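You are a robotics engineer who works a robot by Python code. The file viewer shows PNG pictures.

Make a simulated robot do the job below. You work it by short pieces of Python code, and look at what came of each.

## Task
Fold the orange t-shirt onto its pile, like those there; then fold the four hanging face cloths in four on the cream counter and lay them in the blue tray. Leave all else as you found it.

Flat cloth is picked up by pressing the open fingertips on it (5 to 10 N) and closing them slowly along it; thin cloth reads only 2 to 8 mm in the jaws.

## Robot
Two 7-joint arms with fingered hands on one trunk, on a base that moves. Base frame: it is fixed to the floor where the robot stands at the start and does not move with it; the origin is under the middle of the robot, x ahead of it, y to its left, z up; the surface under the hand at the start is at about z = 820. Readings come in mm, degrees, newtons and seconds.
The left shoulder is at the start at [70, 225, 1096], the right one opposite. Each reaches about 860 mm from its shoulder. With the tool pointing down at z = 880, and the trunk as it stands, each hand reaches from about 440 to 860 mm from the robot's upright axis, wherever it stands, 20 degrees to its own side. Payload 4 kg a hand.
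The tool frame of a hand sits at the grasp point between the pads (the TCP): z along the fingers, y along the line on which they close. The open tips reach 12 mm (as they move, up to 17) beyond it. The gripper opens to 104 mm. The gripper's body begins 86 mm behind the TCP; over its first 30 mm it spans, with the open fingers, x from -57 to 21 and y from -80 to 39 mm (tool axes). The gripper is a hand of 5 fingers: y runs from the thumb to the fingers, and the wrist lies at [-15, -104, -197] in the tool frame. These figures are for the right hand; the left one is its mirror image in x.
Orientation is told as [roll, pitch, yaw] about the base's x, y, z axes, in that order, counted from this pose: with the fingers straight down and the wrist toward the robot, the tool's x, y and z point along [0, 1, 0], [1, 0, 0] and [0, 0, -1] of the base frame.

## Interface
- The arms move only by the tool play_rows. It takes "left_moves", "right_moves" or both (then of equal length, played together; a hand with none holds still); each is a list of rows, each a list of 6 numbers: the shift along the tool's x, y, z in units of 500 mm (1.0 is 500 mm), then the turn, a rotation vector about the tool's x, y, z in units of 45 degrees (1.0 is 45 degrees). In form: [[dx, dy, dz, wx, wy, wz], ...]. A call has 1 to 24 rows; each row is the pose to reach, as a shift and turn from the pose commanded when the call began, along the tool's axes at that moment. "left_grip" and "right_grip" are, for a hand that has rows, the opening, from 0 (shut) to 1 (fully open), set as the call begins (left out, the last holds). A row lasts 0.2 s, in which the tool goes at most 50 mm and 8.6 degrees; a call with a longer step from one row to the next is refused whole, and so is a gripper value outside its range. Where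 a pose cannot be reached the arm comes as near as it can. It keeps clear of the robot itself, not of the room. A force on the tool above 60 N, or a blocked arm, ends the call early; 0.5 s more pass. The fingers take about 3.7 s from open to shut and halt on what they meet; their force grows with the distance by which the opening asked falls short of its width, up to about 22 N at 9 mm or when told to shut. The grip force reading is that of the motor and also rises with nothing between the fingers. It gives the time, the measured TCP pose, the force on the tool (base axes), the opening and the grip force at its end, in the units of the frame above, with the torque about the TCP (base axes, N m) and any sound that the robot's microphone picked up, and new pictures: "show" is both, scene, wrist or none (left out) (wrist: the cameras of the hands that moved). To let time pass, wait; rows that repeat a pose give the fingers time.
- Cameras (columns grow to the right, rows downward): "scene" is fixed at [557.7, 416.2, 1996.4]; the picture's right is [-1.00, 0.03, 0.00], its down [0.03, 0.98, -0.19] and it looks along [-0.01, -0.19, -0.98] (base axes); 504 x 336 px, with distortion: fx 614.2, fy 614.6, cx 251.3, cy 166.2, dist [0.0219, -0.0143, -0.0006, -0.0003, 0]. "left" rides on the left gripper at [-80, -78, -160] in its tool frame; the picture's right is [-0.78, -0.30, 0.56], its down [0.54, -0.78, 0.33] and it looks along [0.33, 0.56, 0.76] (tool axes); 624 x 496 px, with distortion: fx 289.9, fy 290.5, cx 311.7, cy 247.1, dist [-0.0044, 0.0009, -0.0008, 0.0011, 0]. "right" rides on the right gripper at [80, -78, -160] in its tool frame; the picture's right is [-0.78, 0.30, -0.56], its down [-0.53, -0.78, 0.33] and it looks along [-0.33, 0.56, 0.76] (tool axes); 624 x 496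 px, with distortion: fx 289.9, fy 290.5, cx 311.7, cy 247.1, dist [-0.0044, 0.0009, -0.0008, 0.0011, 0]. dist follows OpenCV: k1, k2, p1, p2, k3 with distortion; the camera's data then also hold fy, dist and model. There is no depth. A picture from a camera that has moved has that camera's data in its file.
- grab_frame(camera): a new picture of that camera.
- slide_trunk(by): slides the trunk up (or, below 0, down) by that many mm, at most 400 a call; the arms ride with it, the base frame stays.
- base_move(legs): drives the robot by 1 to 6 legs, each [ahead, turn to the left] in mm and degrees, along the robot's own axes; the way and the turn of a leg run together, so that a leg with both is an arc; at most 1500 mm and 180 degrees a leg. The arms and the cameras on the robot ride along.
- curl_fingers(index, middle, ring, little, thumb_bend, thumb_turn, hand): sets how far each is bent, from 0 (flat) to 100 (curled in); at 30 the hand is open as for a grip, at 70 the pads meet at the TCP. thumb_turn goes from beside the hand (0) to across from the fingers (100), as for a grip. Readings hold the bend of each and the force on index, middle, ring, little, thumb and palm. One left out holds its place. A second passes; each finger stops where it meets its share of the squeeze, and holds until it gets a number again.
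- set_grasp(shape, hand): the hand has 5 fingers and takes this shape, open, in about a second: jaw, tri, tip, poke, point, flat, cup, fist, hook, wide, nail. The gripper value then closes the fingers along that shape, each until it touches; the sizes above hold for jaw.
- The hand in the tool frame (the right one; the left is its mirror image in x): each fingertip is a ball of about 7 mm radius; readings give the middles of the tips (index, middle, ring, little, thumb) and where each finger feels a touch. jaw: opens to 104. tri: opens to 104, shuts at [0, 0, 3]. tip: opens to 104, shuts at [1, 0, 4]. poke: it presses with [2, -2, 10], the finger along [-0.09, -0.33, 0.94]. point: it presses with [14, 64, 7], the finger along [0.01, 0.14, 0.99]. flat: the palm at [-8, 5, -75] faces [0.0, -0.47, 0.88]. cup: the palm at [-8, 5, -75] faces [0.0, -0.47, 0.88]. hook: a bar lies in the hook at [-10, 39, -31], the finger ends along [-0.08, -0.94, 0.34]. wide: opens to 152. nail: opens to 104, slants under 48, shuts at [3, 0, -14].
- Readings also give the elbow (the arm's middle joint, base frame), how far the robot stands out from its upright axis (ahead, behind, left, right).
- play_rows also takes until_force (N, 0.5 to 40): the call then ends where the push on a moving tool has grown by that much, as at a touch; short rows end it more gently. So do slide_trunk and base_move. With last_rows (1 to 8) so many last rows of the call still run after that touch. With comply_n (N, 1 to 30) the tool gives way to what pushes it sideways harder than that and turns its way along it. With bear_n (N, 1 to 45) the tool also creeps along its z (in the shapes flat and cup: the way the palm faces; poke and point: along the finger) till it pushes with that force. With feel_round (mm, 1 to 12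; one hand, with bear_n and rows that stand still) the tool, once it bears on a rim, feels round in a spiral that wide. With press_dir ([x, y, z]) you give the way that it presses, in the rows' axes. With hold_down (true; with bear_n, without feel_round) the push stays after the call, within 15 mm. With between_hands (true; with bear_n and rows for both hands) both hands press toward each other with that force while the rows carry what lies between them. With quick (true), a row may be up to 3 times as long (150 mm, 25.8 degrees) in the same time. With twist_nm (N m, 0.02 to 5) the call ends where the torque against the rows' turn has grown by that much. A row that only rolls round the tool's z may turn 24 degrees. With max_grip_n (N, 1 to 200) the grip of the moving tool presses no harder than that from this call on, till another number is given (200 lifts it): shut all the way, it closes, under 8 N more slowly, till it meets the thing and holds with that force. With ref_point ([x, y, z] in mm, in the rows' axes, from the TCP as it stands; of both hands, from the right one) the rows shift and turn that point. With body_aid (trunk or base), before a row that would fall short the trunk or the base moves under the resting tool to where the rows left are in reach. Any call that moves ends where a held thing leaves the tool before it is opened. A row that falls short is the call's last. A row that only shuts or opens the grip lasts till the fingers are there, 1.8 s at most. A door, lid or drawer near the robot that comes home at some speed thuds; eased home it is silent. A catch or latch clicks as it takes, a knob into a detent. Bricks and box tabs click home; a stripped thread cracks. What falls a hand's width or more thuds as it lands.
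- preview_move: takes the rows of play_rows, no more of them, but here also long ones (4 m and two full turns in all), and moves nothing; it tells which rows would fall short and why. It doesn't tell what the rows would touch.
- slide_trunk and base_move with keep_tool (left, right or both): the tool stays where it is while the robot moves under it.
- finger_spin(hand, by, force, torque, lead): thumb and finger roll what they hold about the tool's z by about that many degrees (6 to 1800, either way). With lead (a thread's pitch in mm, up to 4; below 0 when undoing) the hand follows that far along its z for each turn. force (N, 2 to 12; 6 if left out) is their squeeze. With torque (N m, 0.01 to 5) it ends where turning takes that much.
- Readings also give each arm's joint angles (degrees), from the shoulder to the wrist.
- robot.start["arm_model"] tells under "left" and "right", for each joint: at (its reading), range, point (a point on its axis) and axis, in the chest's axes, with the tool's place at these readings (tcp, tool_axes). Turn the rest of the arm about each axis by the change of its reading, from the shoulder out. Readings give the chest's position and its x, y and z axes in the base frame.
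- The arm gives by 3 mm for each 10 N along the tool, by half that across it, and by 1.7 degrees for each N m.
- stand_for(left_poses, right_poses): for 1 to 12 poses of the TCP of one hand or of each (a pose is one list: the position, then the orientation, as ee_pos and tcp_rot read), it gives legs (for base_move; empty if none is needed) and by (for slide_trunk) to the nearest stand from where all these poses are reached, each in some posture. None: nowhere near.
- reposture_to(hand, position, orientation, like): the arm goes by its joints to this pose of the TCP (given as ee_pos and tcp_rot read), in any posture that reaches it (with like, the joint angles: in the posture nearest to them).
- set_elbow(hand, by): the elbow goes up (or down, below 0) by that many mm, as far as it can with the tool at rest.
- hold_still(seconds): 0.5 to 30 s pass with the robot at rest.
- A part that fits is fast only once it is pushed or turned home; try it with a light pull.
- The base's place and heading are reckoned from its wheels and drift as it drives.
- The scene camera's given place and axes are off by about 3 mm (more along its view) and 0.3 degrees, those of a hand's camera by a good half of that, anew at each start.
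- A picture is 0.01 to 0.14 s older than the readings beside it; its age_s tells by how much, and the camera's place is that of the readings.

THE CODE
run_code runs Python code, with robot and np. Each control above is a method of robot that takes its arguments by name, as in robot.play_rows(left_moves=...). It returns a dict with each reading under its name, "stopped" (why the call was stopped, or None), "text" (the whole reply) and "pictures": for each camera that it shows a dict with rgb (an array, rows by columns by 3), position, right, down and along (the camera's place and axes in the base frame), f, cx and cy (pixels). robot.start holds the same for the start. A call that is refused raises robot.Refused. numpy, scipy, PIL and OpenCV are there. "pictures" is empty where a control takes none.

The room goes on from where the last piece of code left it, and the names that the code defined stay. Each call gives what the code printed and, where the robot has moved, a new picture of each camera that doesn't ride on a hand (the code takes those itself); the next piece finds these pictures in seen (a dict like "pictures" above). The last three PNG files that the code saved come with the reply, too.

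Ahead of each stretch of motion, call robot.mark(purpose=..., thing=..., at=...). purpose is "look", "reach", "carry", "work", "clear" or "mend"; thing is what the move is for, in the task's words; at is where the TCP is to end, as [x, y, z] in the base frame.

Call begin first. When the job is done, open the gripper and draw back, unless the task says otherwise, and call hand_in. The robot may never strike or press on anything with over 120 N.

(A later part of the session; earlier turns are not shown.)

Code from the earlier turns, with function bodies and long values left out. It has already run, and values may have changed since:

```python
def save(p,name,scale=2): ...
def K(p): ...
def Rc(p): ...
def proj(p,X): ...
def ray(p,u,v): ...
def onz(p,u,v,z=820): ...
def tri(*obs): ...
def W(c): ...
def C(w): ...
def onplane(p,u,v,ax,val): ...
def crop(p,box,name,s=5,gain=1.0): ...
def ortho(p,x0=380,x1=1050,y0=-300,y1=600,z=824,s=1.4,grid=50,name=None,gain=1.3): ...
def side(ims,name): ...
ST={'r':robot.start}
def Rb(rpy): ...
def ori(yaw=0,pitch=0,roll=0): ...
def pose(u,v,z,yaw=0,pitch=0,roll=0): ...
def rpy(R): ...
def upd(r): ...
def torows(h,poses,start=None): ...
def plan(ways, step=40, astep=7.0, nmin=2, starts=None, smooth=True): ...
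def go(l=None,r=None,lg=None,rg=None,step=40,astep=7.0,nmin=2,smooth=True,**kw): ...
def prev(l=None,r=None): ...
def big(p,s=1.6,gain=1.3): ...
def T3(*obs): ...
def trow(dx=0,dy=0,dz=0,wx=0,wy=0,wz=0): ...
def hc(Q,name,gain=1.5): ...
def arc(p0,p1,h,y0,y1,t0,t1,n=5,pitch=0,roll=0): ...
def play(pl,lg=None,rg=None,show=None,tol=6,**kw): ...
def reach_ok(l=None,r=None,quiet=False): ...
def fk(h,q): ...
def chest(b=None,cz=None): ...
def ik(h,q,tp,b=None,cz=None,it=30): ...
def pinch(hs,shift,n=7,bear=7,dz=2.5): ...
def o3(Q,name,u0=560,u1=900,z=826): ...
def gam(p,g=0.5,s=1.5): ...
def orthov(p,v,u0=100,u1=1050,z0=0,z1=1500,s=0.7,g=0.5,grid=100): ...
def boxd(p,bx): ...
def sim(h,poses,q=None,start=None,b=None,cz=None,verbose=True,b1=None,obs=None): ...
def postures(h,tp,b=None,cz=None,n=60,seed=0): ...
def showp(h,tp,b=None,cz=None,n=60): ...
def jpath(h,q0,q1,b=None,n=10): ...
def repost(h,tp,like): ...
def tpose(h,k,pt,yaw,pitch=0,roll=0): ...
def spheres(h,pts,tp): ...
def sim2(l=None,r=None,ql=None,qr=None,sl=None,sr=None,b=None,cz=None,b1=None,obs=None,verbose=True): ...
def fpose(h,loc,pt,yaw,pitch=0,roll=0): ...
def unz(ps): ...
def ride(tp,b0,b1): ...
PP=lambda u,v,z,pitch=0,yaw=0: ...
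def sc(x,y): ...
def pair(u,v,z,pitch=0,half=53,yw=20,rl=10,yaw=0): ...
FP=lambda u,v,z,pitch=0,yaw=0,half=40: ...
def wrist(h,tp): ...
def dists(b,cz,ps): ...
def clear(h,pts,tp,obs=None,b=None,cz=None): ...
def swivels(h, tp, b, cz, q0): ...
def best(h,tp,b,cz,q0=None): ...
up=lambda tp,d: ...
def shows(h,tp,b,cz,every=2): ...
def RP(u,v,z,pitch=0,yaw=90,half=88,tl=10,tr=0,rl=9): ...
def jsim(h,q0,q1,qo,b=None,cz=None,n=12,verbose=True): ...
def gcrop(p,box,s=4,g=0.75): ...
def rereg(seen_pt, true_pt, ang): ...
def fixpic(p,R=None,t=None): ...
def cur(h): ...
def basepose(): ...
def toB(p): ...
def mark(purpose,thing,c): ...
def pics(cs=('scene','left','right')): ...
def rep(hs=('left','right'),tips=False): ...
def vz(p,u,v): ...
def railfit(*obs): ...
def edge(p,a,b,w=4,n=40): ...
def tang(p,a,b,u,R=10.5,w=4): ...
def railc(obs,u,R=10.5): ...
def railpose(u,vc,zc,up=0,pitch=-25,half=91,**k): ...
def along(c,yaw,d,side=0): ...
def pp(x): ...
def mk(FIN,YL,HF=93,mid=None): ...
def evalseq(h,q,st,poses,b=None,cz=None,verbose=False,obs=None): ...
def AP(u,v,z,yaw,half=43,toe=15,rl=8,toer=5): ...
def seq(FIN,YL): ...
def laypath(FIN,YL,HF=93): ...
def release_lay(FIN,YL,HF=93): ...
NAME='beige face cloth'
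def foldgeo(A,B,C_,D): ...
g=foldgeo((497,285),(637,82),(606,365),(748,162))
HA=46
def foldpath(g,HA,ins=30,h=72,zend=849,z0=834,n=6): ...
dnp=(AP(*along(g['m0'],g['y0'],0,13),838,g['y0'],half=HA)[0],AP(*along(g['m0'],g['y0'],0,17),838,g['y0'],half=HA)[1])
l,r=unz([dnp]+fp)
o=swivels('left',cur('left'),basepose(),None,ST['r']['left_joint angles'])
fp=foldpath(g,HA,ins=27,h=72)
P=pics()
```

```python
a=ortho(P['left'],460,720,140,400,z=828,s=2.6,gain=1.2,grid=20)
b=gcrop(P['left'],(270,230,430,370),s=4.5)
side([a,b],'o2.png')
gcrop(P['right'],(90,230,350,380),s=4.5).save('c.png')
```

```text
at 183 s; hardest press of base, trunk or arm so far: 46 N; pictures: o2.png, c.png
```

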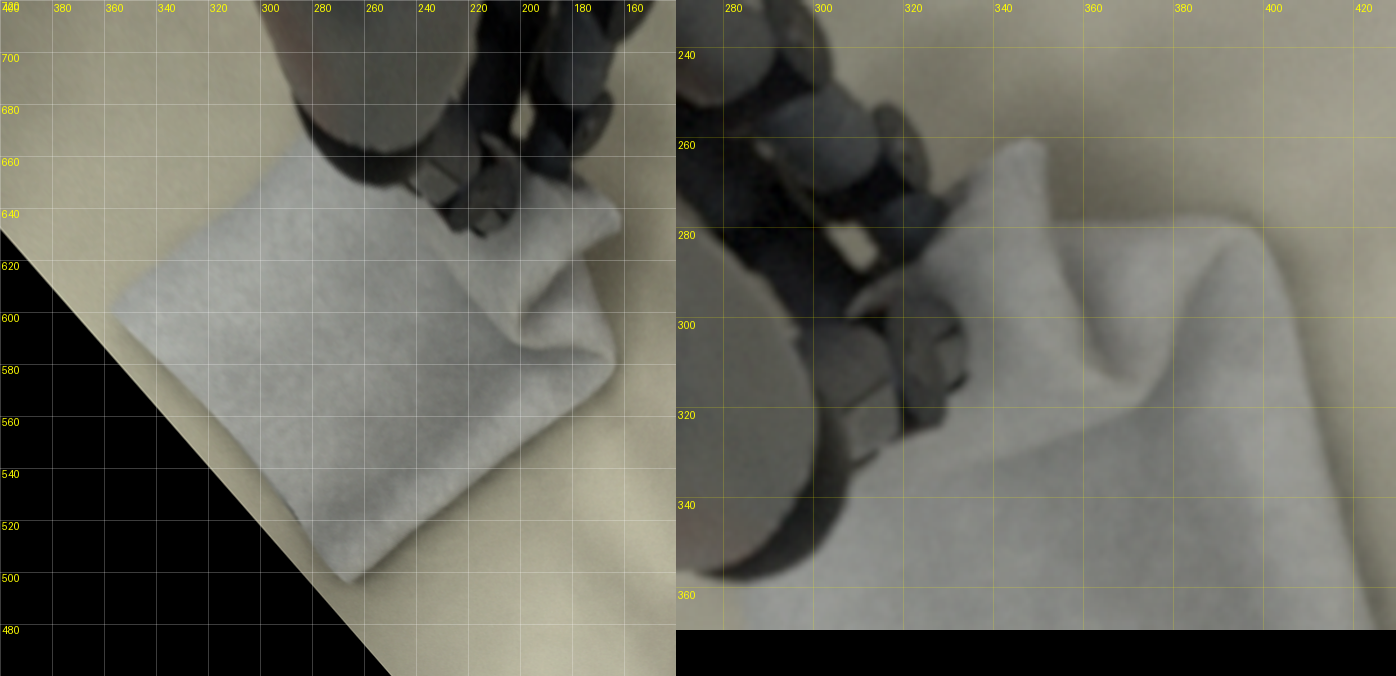

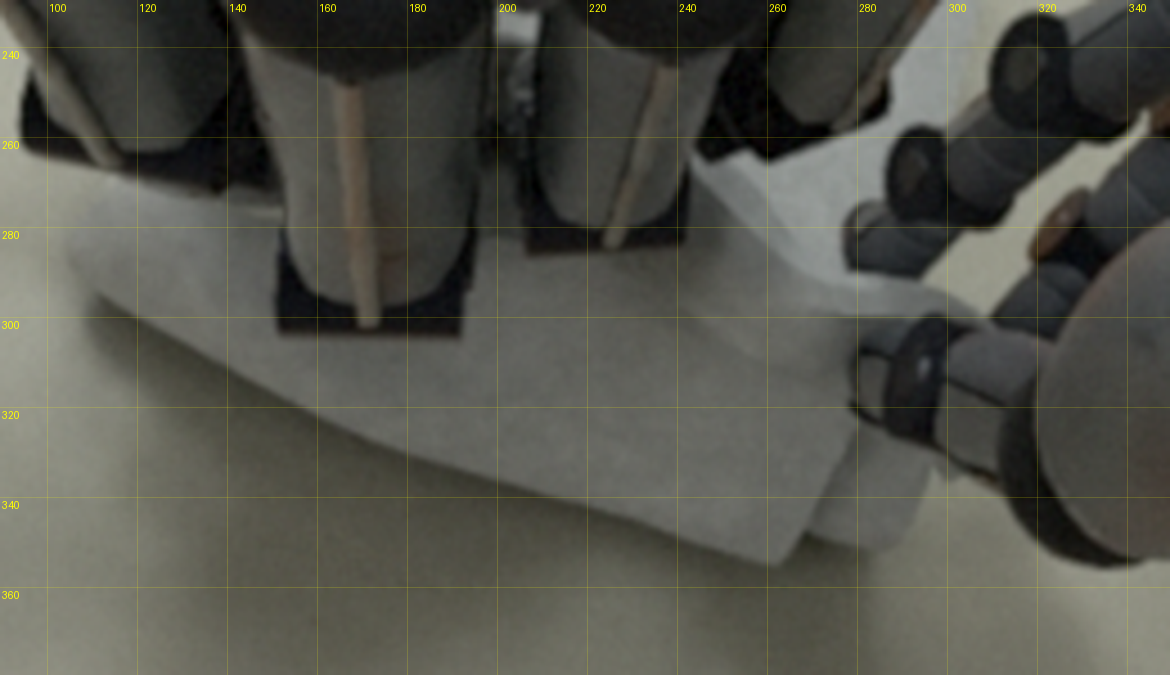

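```python
def intool(p,h,x,y,ax=1,val=0):
    o,d=ray(p,x,y);o=C(o);d=C(d);t,R=cur(h);o=R.T@(o-t);d=R.T@d;return np.round(o+d*(val-o[ax])/d[ax],1)
for val in (0,8,16): print('L corner',val,intool(P['left'],'left',348,261,1,val))
for pt in ((245,268),(272,292),(295,293),(308,301),(272,300)):
    print('R edge',pt,intool(P['right'],'right',*pt,1,0),intool(P['right'],'right',*pt,1,5))
print('R fold', onplane(P['right'],262,354,2,830),onplane(P['right'],110,293,2,830),onplane(P['right'],285,350,2,830))
print('L kink', onplane(P['left'],398,280,2,830))
```

```text
L corner 0 [-38.2   0.  -23.5]
L corner 8 [-33.8   8.   -9.5]
L corner 16 [-29.5  16.    4.6]
R edge (245, 268) [46.1  0.   3.4] [43.9  5.  13.9]
R edge (272, 292) [20.   0.  13.8] [16.1  5.  25. ]
R edge (295, 293) [11.2  0.  -2.9] [6.7 5.  7.2]
R edge (308, 301) [ 0.4  0.  -2.8] [-4.8  5.   7.4]
R edge (272, 300) [13.4  0.  25.7] [ 9.1  5.  37.7]
R fold [681.4 235.9 830. ] [579.2 166.  830. ] [691.5 255.3 830. ]
L kink [577.9 163.2 830. ]
at 183 s; hardest press of base, trunk or arm so far: 46 N; pictures: none, as the robot has not moved
```

```python
tg=np.array([553,306.]);c0=(cur('left')[0]+cur('right')[0])[:2]/2
w2=[AP(*(c0+(tg-c0)*s),z,36+4*s,half=HA) for s,z in ((0.45,903),(0.82,880),(1.0,848))]
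if reach_ok(*unz(w2)):
    mark('work',NAME,w2[-1][1])
    go(*unz(w2),step=24)
rep()
P=pics()
side([gam(P['left'],0.75,1.3),gam(P['right'],0.75,1.3)],'h.png')
a=ortho(P['left'],460,720,140,400,z=832,s=2.6,gain=1.2,grid=20);b=ortho(P['right'],460,720,140,400,z=832,s=2.6,gain=1.2,grid=20)
side([a,b],'o2.png')
```

```text
t 184.9 stopped: None base [135.7 -71.   41.8] chest z 1284.3 []
  left [517.4 275.9 849.6] rpy [  7.9  -2.2 -34.9] F [ 1.  -0.1  4.5] w 3.4 ff [0.1, 0.0, 0.0, 0.1, 0.0, 0.0] elb [ 238.7  404.4 1284. ] q [93, 13, -143, 88, -31, -2, 118]
  right [587.  335.3 849.9] rpy [  4.    0.3 125.3] F [0.8 0.1 5.6] w 0.0 ff [0.0, 0.0, 0.0, 0.0, 0.1, 0.0] elb [ 556.3  -12.3 1116. ] q [58, 5, -61, 39, 86, -64, -65]
at 185 s; hardest press of base, trunk or arm so far: 46 N; pictures: scene, h.png, o2.png
```

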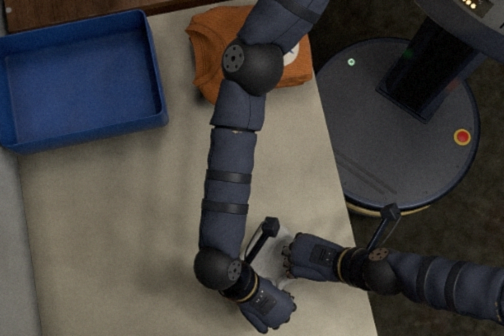

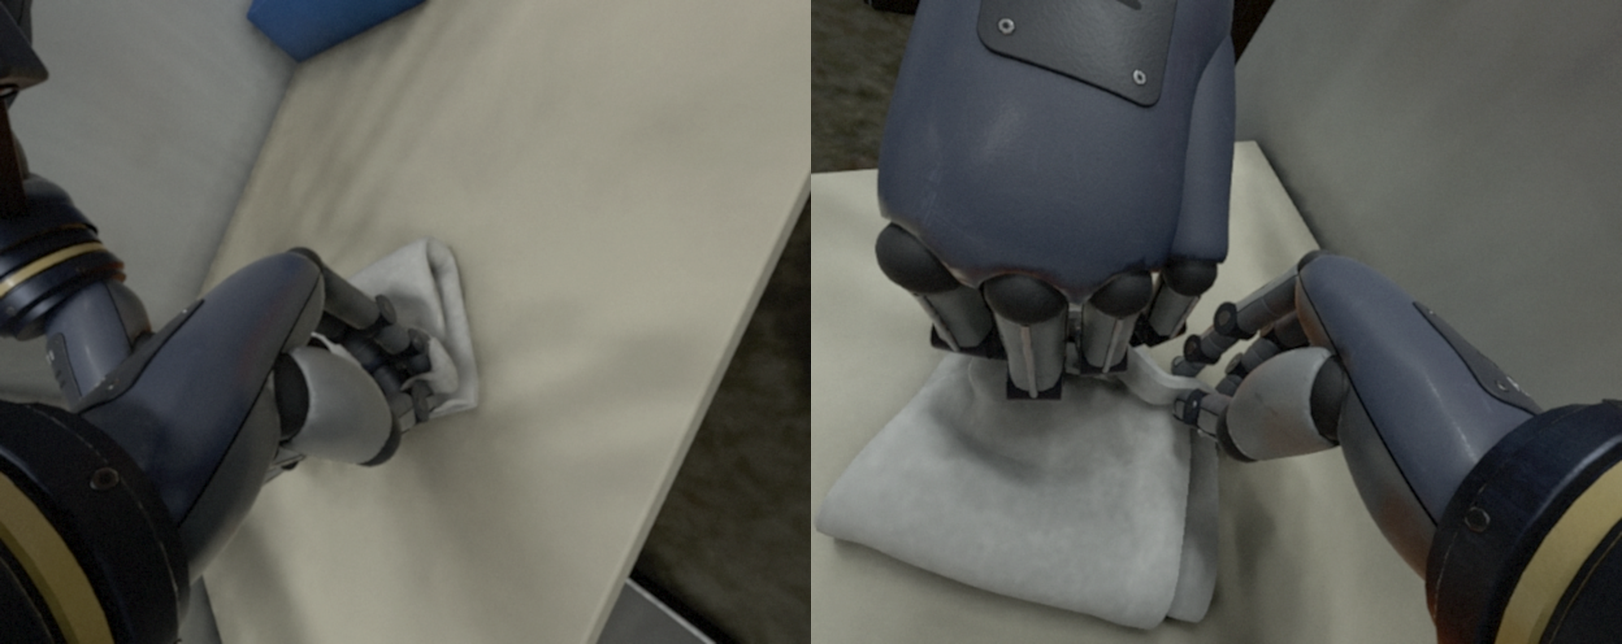

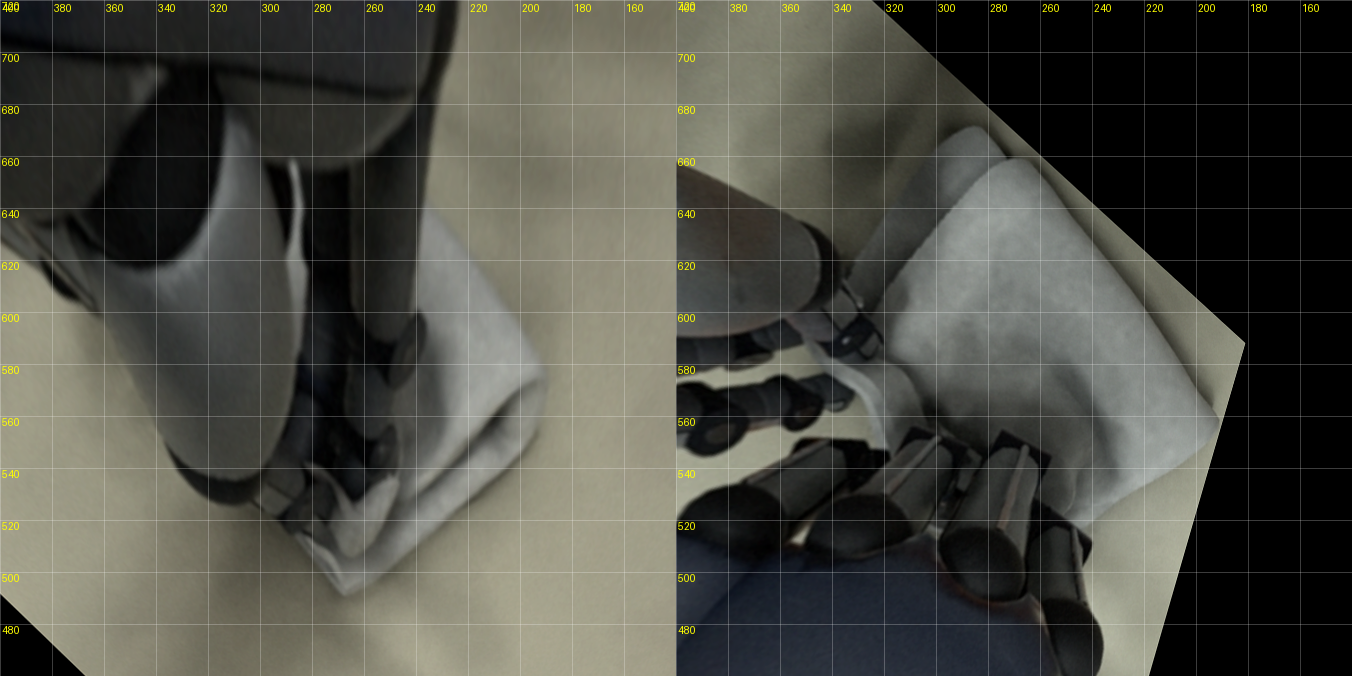

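```python
ye=40
rel=[AP(*along(tg,ye,0,13),853,ye,half=HA)]
br=[AP(*along(tg,ye,0,36),855,ye,half=HA),AP(*along(tg,ye,0,40),895,ye,half=HA)]
sim2(*unz(rel+br))
if reach_ok(*unz(rel+br)):
    mark('clear',NAME,br[-1][1])
    go(*unz(rel),lg=0.27,rg=0.27,nmin=6)
    if ST['ok']: go(*unz(br),step=18)
rep()
P=pics()
side([gam(P['left'],0.75,1.3),gam(P['right'],0.75,1.3)],'h.png')
a=ortho(P['left'],460,720,140,400,z=836,s=2.6,gain=1.2,grid=20);b=ortho(P['right'],460,720,140,400,z=836,s=2.6,gain=1.2,grid=20)
side([a,b],'o2.png')
```

```text
gap 32
    l [509. 286. 853.] err 0 q [93, 15, -142, 89, -32, -2, 117] elb [ 228.  413. 1287.] {}
    r [580. 346. 853.] err 0 q [58, 4, -62, 39, 86, -63, -63] elb [ 554.   -5. 1118.] {'torso': 32}
gap 32
    l [495. 304. 855.] err 0 q [93, 19, -141, 90, -33, 0, 116] elb [ 208.  426. 1286.] {}
    r [565. 363. 855.] err 0 q [59, 0, -62, 35, 86, -62, -63] elb [ 542.   12. 1123.] {'torso': 26}
gap 32
    l [492. 307. 895.] err 0 q [100, 20, -143, 95, -32, 1, 117] elb [ 202.  428. 1323.] {}
    r [563. 366. 895.] err 0 q [61, 3, -62, 43, 85, -65, -56] elb [ 557.    3. 1132.] {'torso': 28}
STOP stopped in row 4 (right hand): the held thing left the tool; the commanded pose is now the measured one
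t 187.6 stopped: stopped in row 4 (right hand): the held thing left the tool; the commanded pose is now the measured one base [135.7 -71.   41.8] chest z 1284.2 []
  left [492.8 305.1 866.1] rpy [  7.6  -1.6 -35.4] F [ 1.1 -0.5 -1.1] w 30.3 ff [0.0, 0.0, 0.0, 0.0, 0.0, 0.1] elb [ 206.7  426.1 1297. ] q [95, 19, -142, 91, -32, 1, 115]
  right [563.3 364.5 866.1] rpy [  4.    0.5 124.8] F [-0.2  2.2 -0.4] w 24.8 ff [0.1, 0.0, 0.1, 0.1, 0.1, 0.1] elb [ 542.9   10.2 1126. ] q [60, 1, -61, 37, 84, -63, -61]
at 188 s; hardest press of base, trunk or arm so far: 46 N; pictures: scene, h.png, o2.png
```

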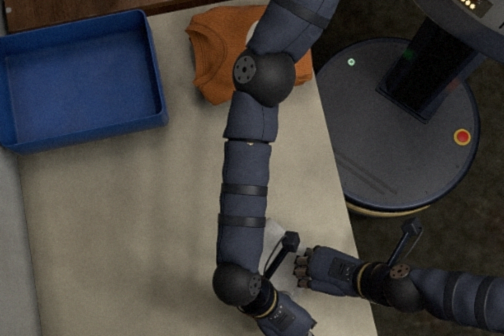

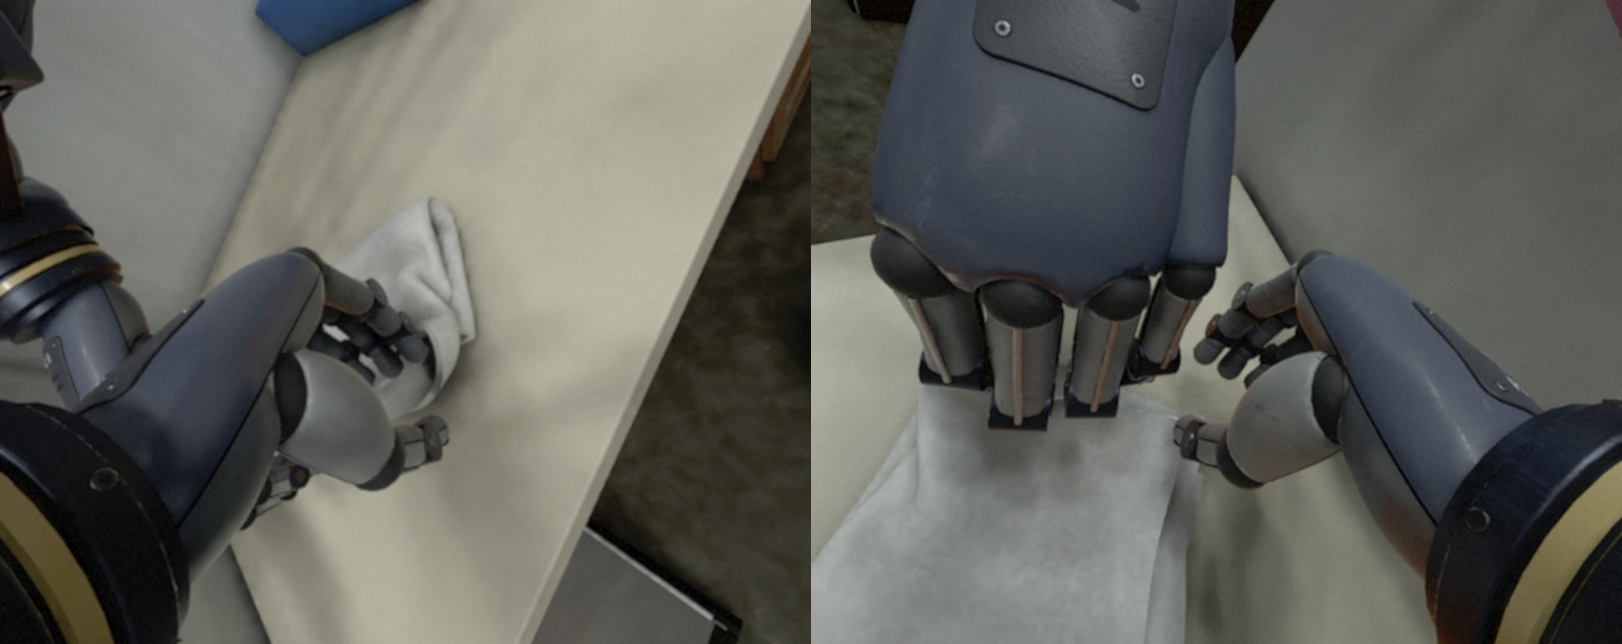

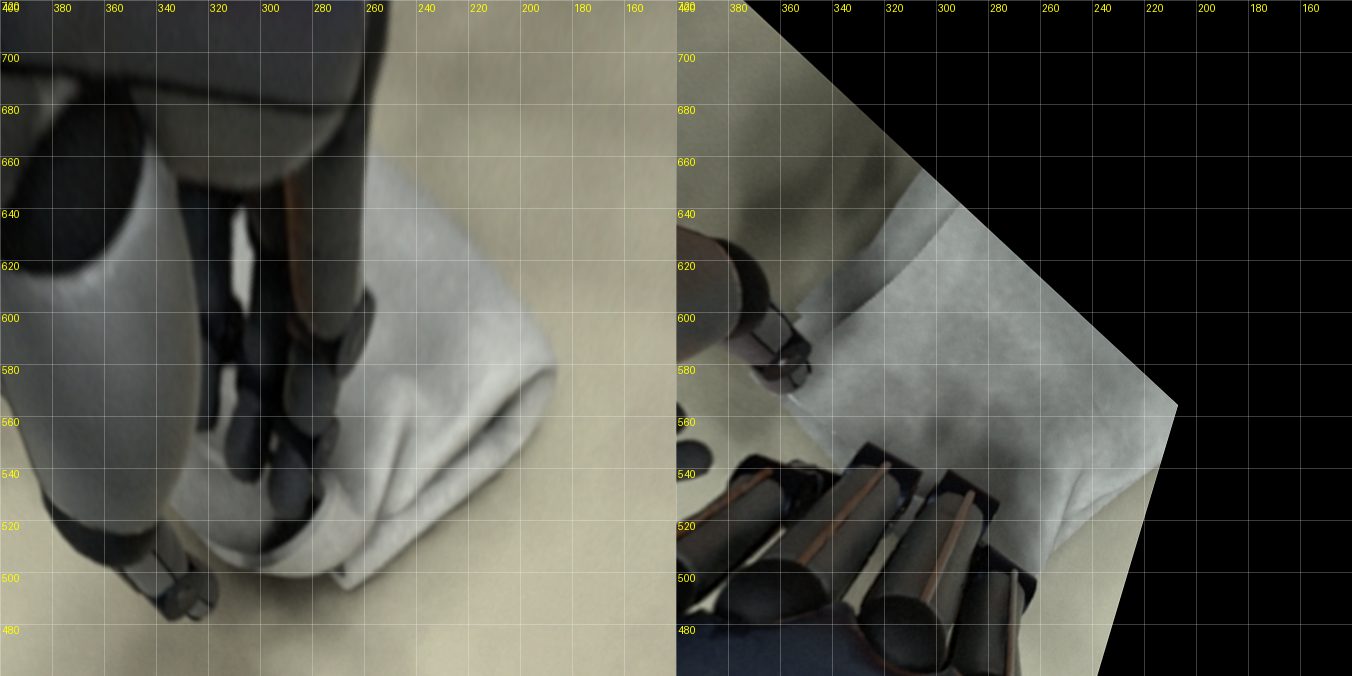

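```python
gcrop(P['left'],(230,140,400,360),s=4.5,g=0.9).save('c.png');rep(tips=True)
```

```text
t 187.6 stopped: stopped in row 4 (right hand): the held thing left the tool; the commanded pose is now the measured one base [135.7 -71.   41.8] chest z 1284.2 []
  left [492.8 305.1 866.1] rpy [  7.6  -1.6 -35.4] F [ 1.1 -0.5 -1.1] w 30.3 ff [0.0, 0.0, 0.0, 0.0, 0.0, 0.1] elb [ 206.7  426.1 1297. ] q [95, 19, -142, 91, -32, 1, 115]
    tips [[506.6, 288.5, 861.9], [516.4, 301.9, 864.2], [526.7, 314.5, 871.2], [535.0, 324.9, 884.5], [475.7, 318.4, 862.5]]
  right [563.3 364.5 866.1] rpy [  4.    0.5 124.8] F [-0.2  2.2 -0.4] w 24.8 ff [0.1, 0.0, 0.1, 0.1, 0.1, 0.1] elb [ 542.9   10.2 1126. ] q [60, 1, -61, 37, 84, -63, -61]
    tips [[545.8, 378.2, 862.8], [559.8, 387.3, 860.9], [575.9, 396.0, 864.0], [588.3, 406.3, 874.8], [575.5, 346.1, 862.9]]
at 188 s; hardest press of base, trunk or arm so far: 46 N; pictures: c.png
```

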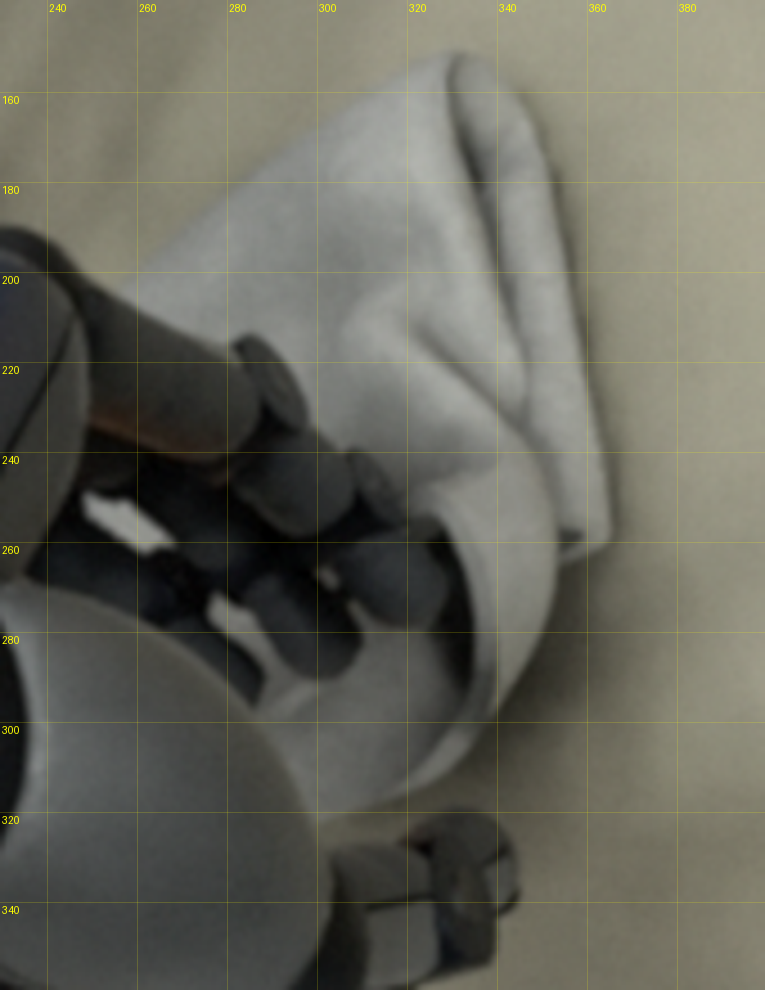

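```python
p,R=cur('left')
lw=[(np.array([484,302,855.]),R),(np.array([458,298,852.]),R),(np.array([455,300,878.]),R)]
sim('left',lw)
if reach_ok(lw):
    mark('mend',NAME,lw[1])
    go(lw,step=16)
rep()
P=pics()
side([gam(P['left'],0.75,1.3),gam(P['right'],0.75,1.3)],'h.png')
a=ortho(P['left'],440,700,140,400,z=836,s=2.6,gain=1.2,grid=20);b=ortho(P['right'],440,700,140,400,z=836,s=2.6,gain=1.2,grid=20)
side([a,b],'o2.png')
```

```text
l [484. 302. 855.] err 0 q [94, 20, -143, 92, -32, -1, 115] elb [ 206.  428. 1291.] wr [ 388.  356. 1050.] near {'lowc': 39}
  l [458. 298. 852.] err 0 q [95, 22, -144, 97, -27, -4, 107] elb [ 193.  435. 1294.] wr [ 362.  352. 1047.] near {}
  l [455. 300. 878.] err 0 q [99, 24, -145, 101, -13, -4, 95] elb [ 184.  438. 1315.] wr [ 359.  355. 1072.] near {}
t 189.3 stopped: None base [135.7 -71.   41.8] chest z 1284.2 []
  left [454.5 299.9 878.4] rpy [  7.6  -1.6 -35.4] F [ 0.1 -0.5  0. ] w 30.3 ff [0.0, 0.0, 0.0, 0.0, 0.0, 0.0] elb [ 188.1  434.4 1320. ] q [100, 22, -146, 101, -30, -4, 114]
  right [563.  364.9 865.6] rpy [  4.    0.4 124.8] F [ 1.4  1.5 -1.2] w 26.2 ff [0.0, 0.0, 0.0, 0.0, 0.0, 0.0] elb [ 542.9   10.2 1125. ] q [60, 1, -61, 36, 85, -63, -61]
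at 189 s; hardest press of base, trunk or arm so far: 46 N; pictures: scene, h.png, o2.png
```

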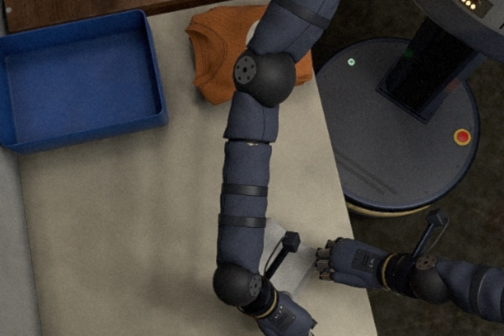

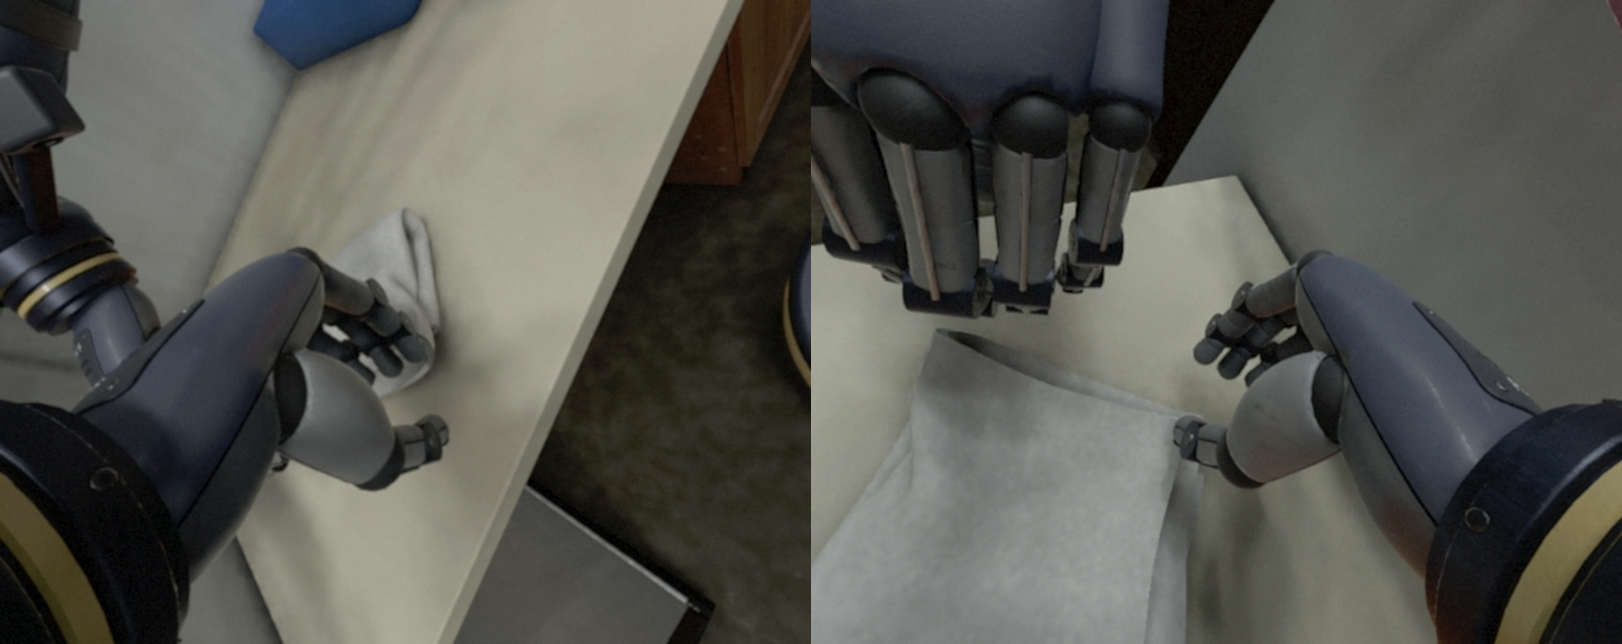

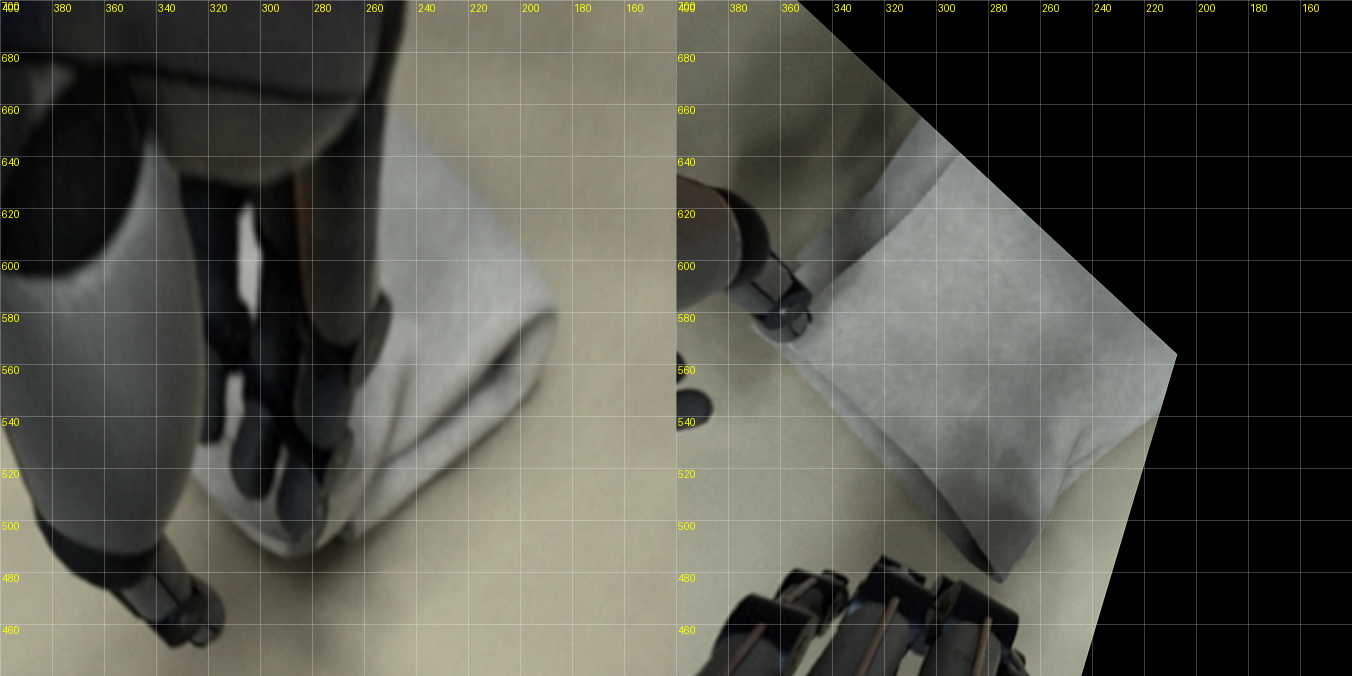

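```python
a=gcrop(P['left'],(230,140,400,340),s=4,g=0.9);b=gcrop(P['right'],(40,230,240,430),s=4,g=0.8);side([a,b],'c.png')
gcrop(P['scene'],(240,200,360,320),s=7,g=0.9).save('d.png')
```

```text
at 189 s; hardest press of base, trunk or arm so far: 46 N; pictures: c.png, d.png
```

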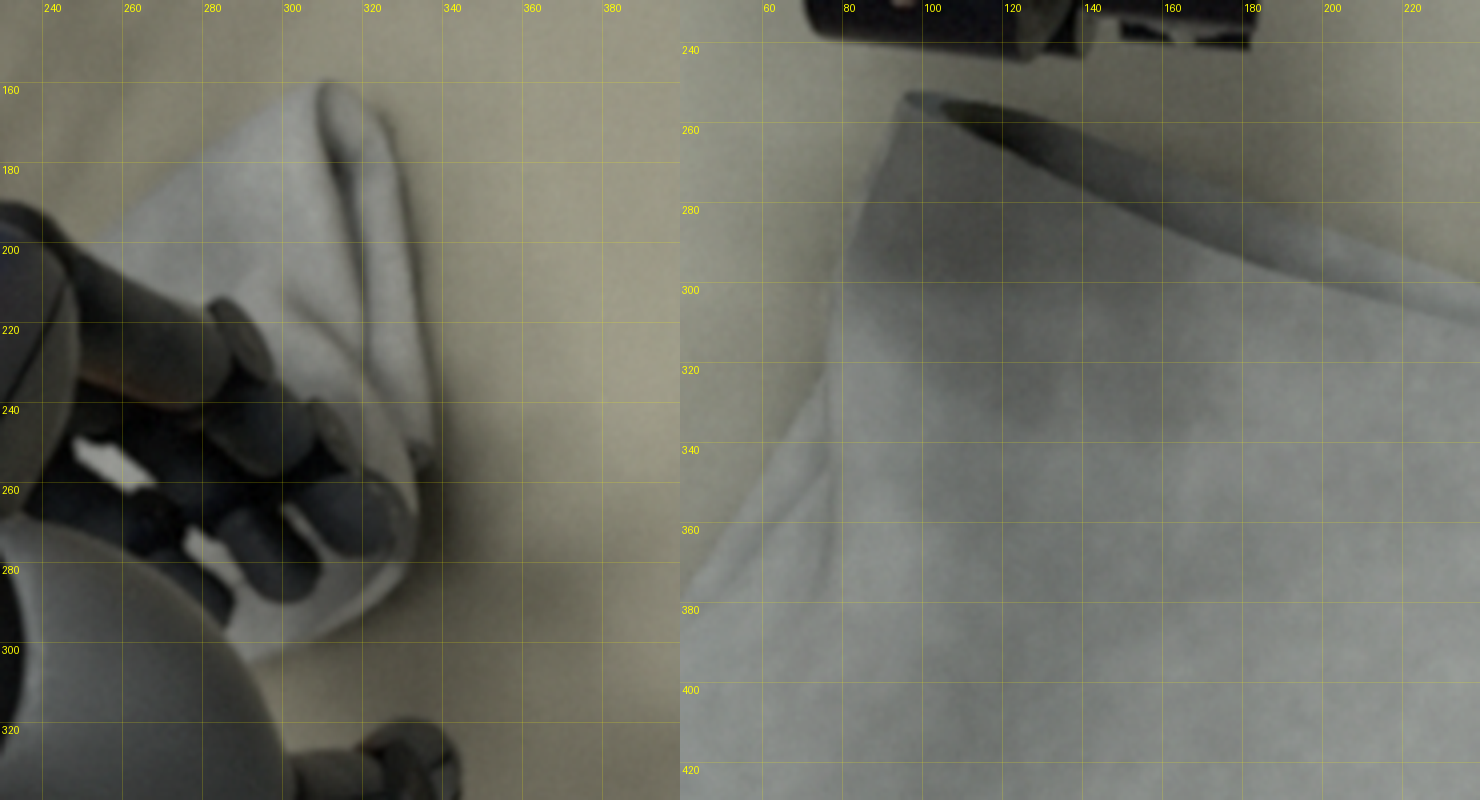

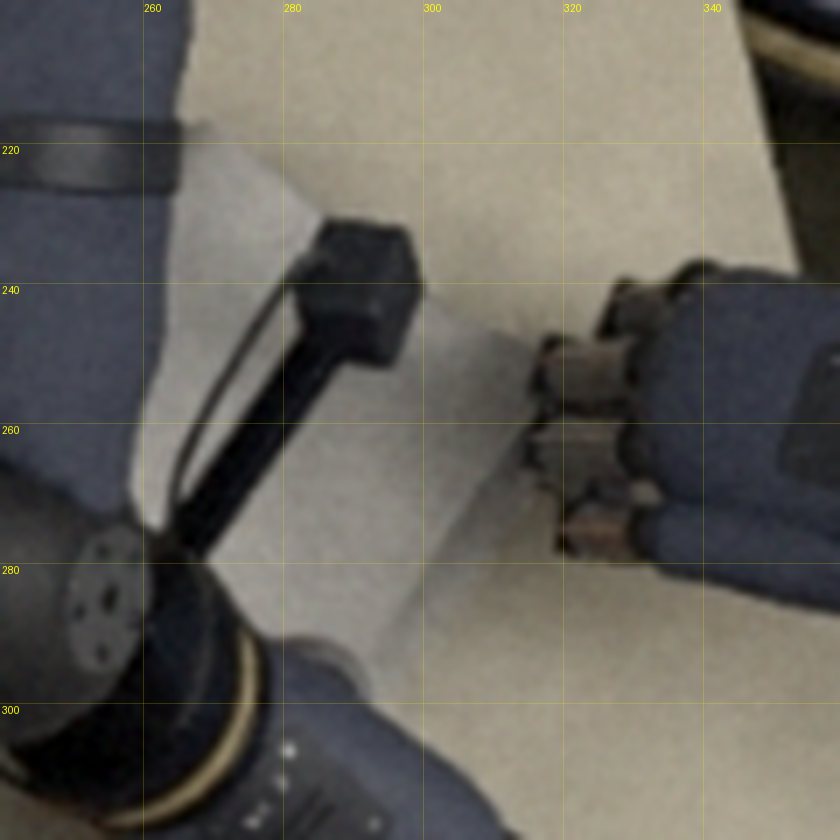

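```python
for z in (830,840,850,860,870):
    X=onplane(P['right'],97,253,2,z);print(z,np.round(X),np.round(proj(P['left'],W(X)[None])),np.round(proj(P['scene'],W(X)[None])))
print('top layer edge')
for z in (830,840,850):
    X=onplane(P['right'],180,295,2,z);Y=onplane(P['right'],180,281,2,z);print(z,np.round(X),np.round(proj(P['scene'],W(X)[None])),np.round(Y),np.round(proj(P['scene'],W(Y)[None])))
print('spine',[np.round(onplane(P['left'],311,160,2,z)) for z in (835,845,850,855)],np.round(onplane(P['left'],327,172,2,826)),np.round(onplane(P['scene'],269,217,2,840)))
print('A',np.round(onplane(P['left'],338,255,2,826)))
```

```text
830 [474. 276. 830.] [[352. 274.]] [[325. 253.]]
840 [478. 275. 840.] [[342. 269.]] [[324. 253.]]
850 [481. 274. 850.] [[332. 263.]] [[322. 253.]]
860 [485. 274. 860.] [[321. 258.]] [[321. 253.]]
870 [489. 273. 870.] [[310. 252.]] [[319. 252.]]
top layer edge
830 [518. 306. 830.] [[306. 274.]] [509. 310. 830.] [[311. 275.]]
840 [520. 304. 840.] [[305. 273.]] [511. 308. 840.] [[310. 274.]]
850 [521. 302. 850.] [[305. 272.]] [513. 305. 850.] [[309. 273.]]
spine [array([581., 186., 835.]), array([567., 190., 845.]), array([561., 192., 850.]), array([554., 194., 855.])] [559. 193. 826.] [563. 188. 840.]
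A [500. 267. 826.]
at 189 s; hardest press of base, trunk or arm so far: 46 N; pictures: none, as the robot has not moved
```

```python
sp=np.array([610,232.]);yp=39
rw=[pose(590,310,886,yaw=126,roll=3),pose(*along(sp,yp,0,17),878,yaw=yp+90,roll=2)]
sim2(None,rw)
if reach_ok(None,rw):
    mark('reach',NAME,rw[-1])
    go(r=rw,step=35)
rep()
P=pics()
side([gam(P['left'],0.75,1.3),gam(P['right'],0.75,1.3)],'h.png')
a=ortho(P['scene'],440,700,140,400,z=836,s=2.6,gain=1.2,grid=20);b=ortho(P['right'],440,700,140,400,z=836,s=2.6,gain=1.2,grid=20)
side([a,b],'o2.png')
```

```text
gap 59
    l [455. 300. 878.] err 0 q [99, 24, -145, 101, -16, -4, 98] elb [ 185.  438. 1317.] {}
    r [590. 310. 886.] err 0 q [56, 14, -61, 57, 85, -66, -56] elb [ 586.  -56. 1112.] {}
gap 59
    l [455. 300. 878.] err 0 q [99, 24, -145, 101, -16, -4, 98] elb [ 185.  438. 1317.] {}
    r [599. 245. 878.] err 0 q [51, 25, -60, 70, 86, -67, -57] elb [ 603. -122. 1100.] {}
t 190.8 stopped: None base [135.7 -71.   41.8] chest z 1284.2 []
  left [454.7 300.2 878.1] rpy [  7.6  -1.6 -35.4] F [ 0.1 -0.1  0.4] w 30.3 ff [0.1, 0.0, 0.0, 0.0, 0.0, 0.0] elb [ 188.1  434.4 1320. ] q [100, 23, -146, 101, -30, -4, 114]
  right [599.8 245.3 878.8] rpy [  2.    0.  129.1] F [0.7 1.7 1.2] w 26.2 ff [0.0, 0.0, 0.1, 0.0, 0.0, 0.0] elb [ 599.4 -120.5 1098. ] q [51, 24, -58, 70, 85, -68, -58]
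at 191 s; hardest press of base, trunk or arm so far: 46 N; pictures: scene, h.png, o2.png
```

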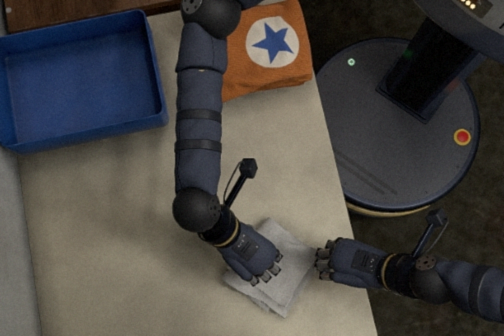

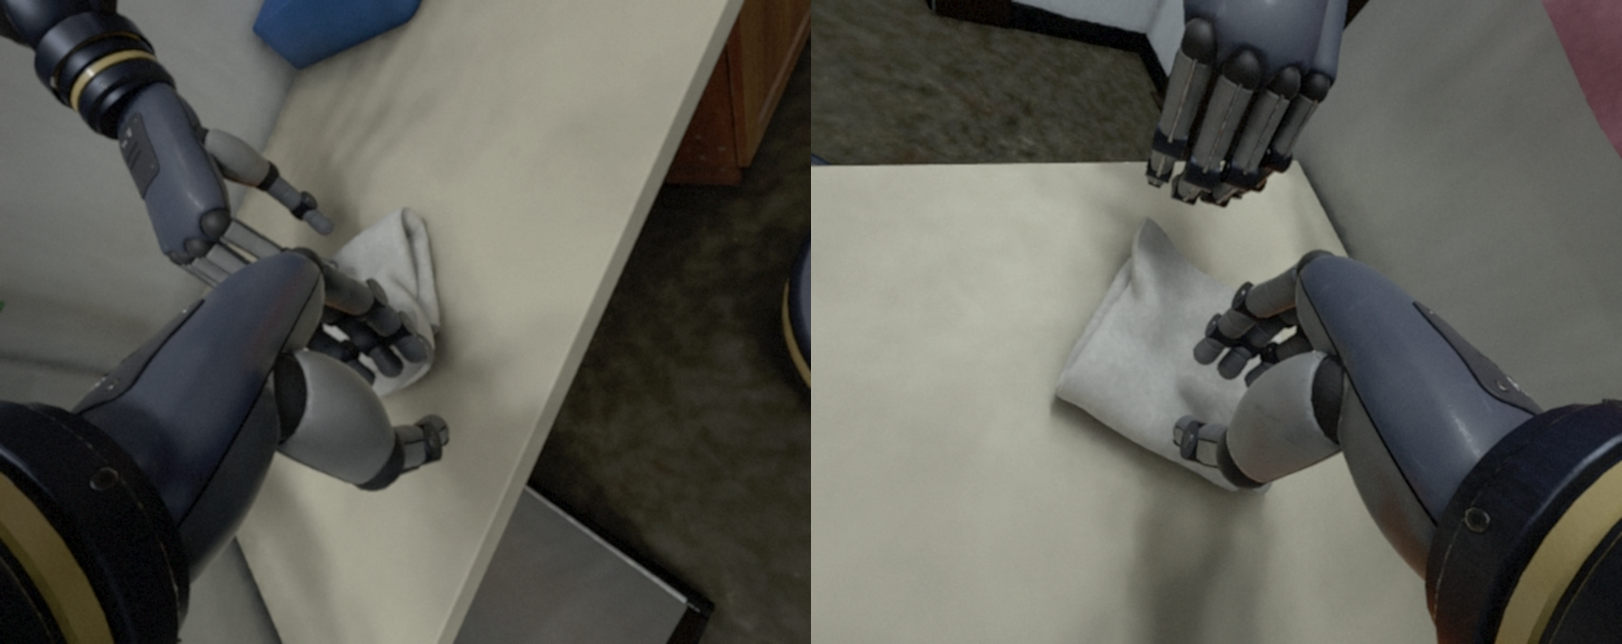

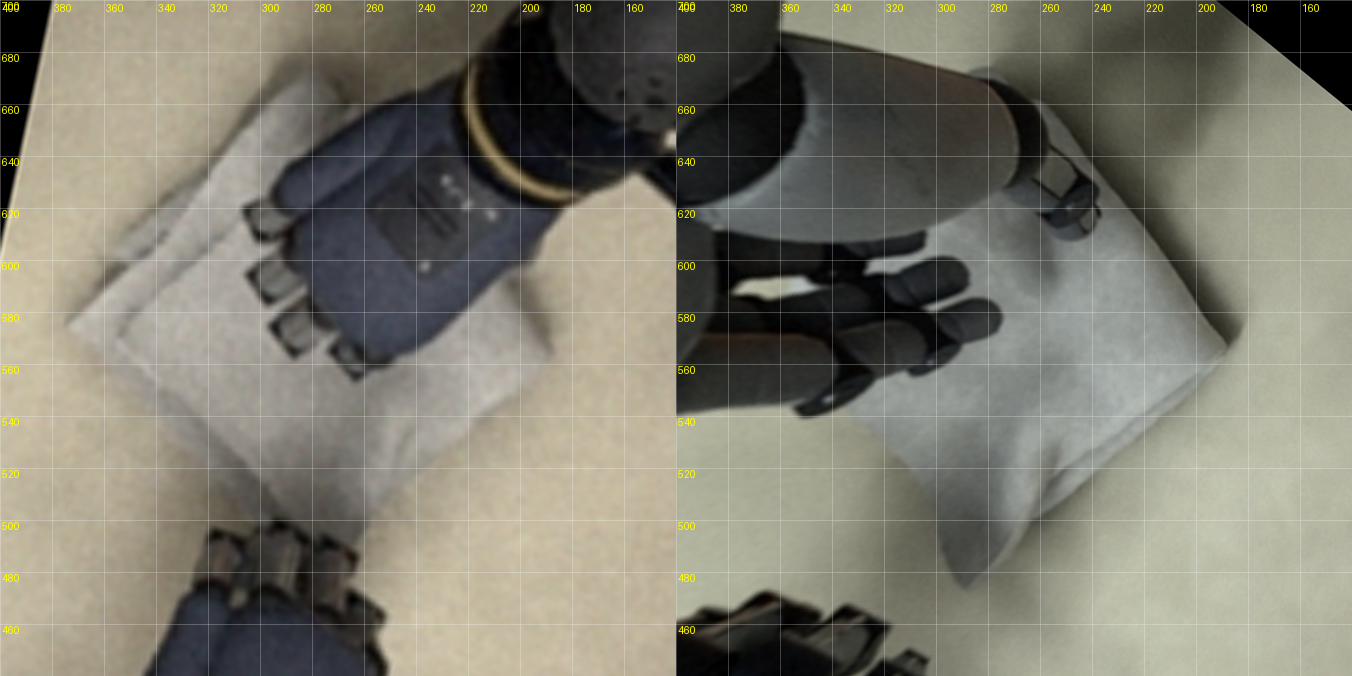

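```python
sp=np.array([612,223.]);yp=38
f=lambda s,z:pose(*along(sp,yp,2,s),z,yaw=yp+90,roll=2)
mark('mend',NAME,f(-7,846))
go(r=[f(16,847)],rg=0.32,step=14)
rep(('right',))
go(r=[f(-7,846)],step=6)
rep(('right',),tips=True)
P=pics()
side([gam(P['left'],0.75,1.3),gam(P['right'],0.75,1.3)],'h.png')
a=ortho(P['scene'],440,700,140,400,z=836,s=2.6,gain=1.2,grid=20);b=ortho(P['right'],440,700,140,400,z=836,s=2.6,gain=1.2,grid=20)
side([a,b],'o2.png')
```

```text
t 192.1 stopped: None base [135.7 -71.   41.8] chest z 1284.0 []
  right [603.5 237.3 847.1] rpy [  2.2   0.  128. ] F [-0.1  1.1  0.9] w 32.6 ff [0.0, 0.0, 0.0, 0.1, 0.0, 0.0] elb [ 594.4 -124.5 1089. ] q [49, 25, -60, 66, 86, -65, -61]
t 193.5 stopped: None base [135.7 -71.   41.8] chest z 1284.0 []
  right [618.  218.2 846.4] rpy [  2.1   0.  128. ] F [0.1 1.9 0.5] w 32.0 ff [0.1, 0.0, 0.1, 0.0, 0.0, 0.0] elb [ 598.9 -140.9 1090. ] q [48, 27, -59, 67, 87, -65, -63]
    tips [[598.5, 233.7, 842.2], [611.9, 243.9, 841.8], [625.1, 254.2, 845.8], [635.4, 264.6, 857.1], [633.0, 198.1, 843.0]]
at 193 s; hardest press of base, trunk or arm so far: 46 N; pictures: scene, h.png, o2.png
```

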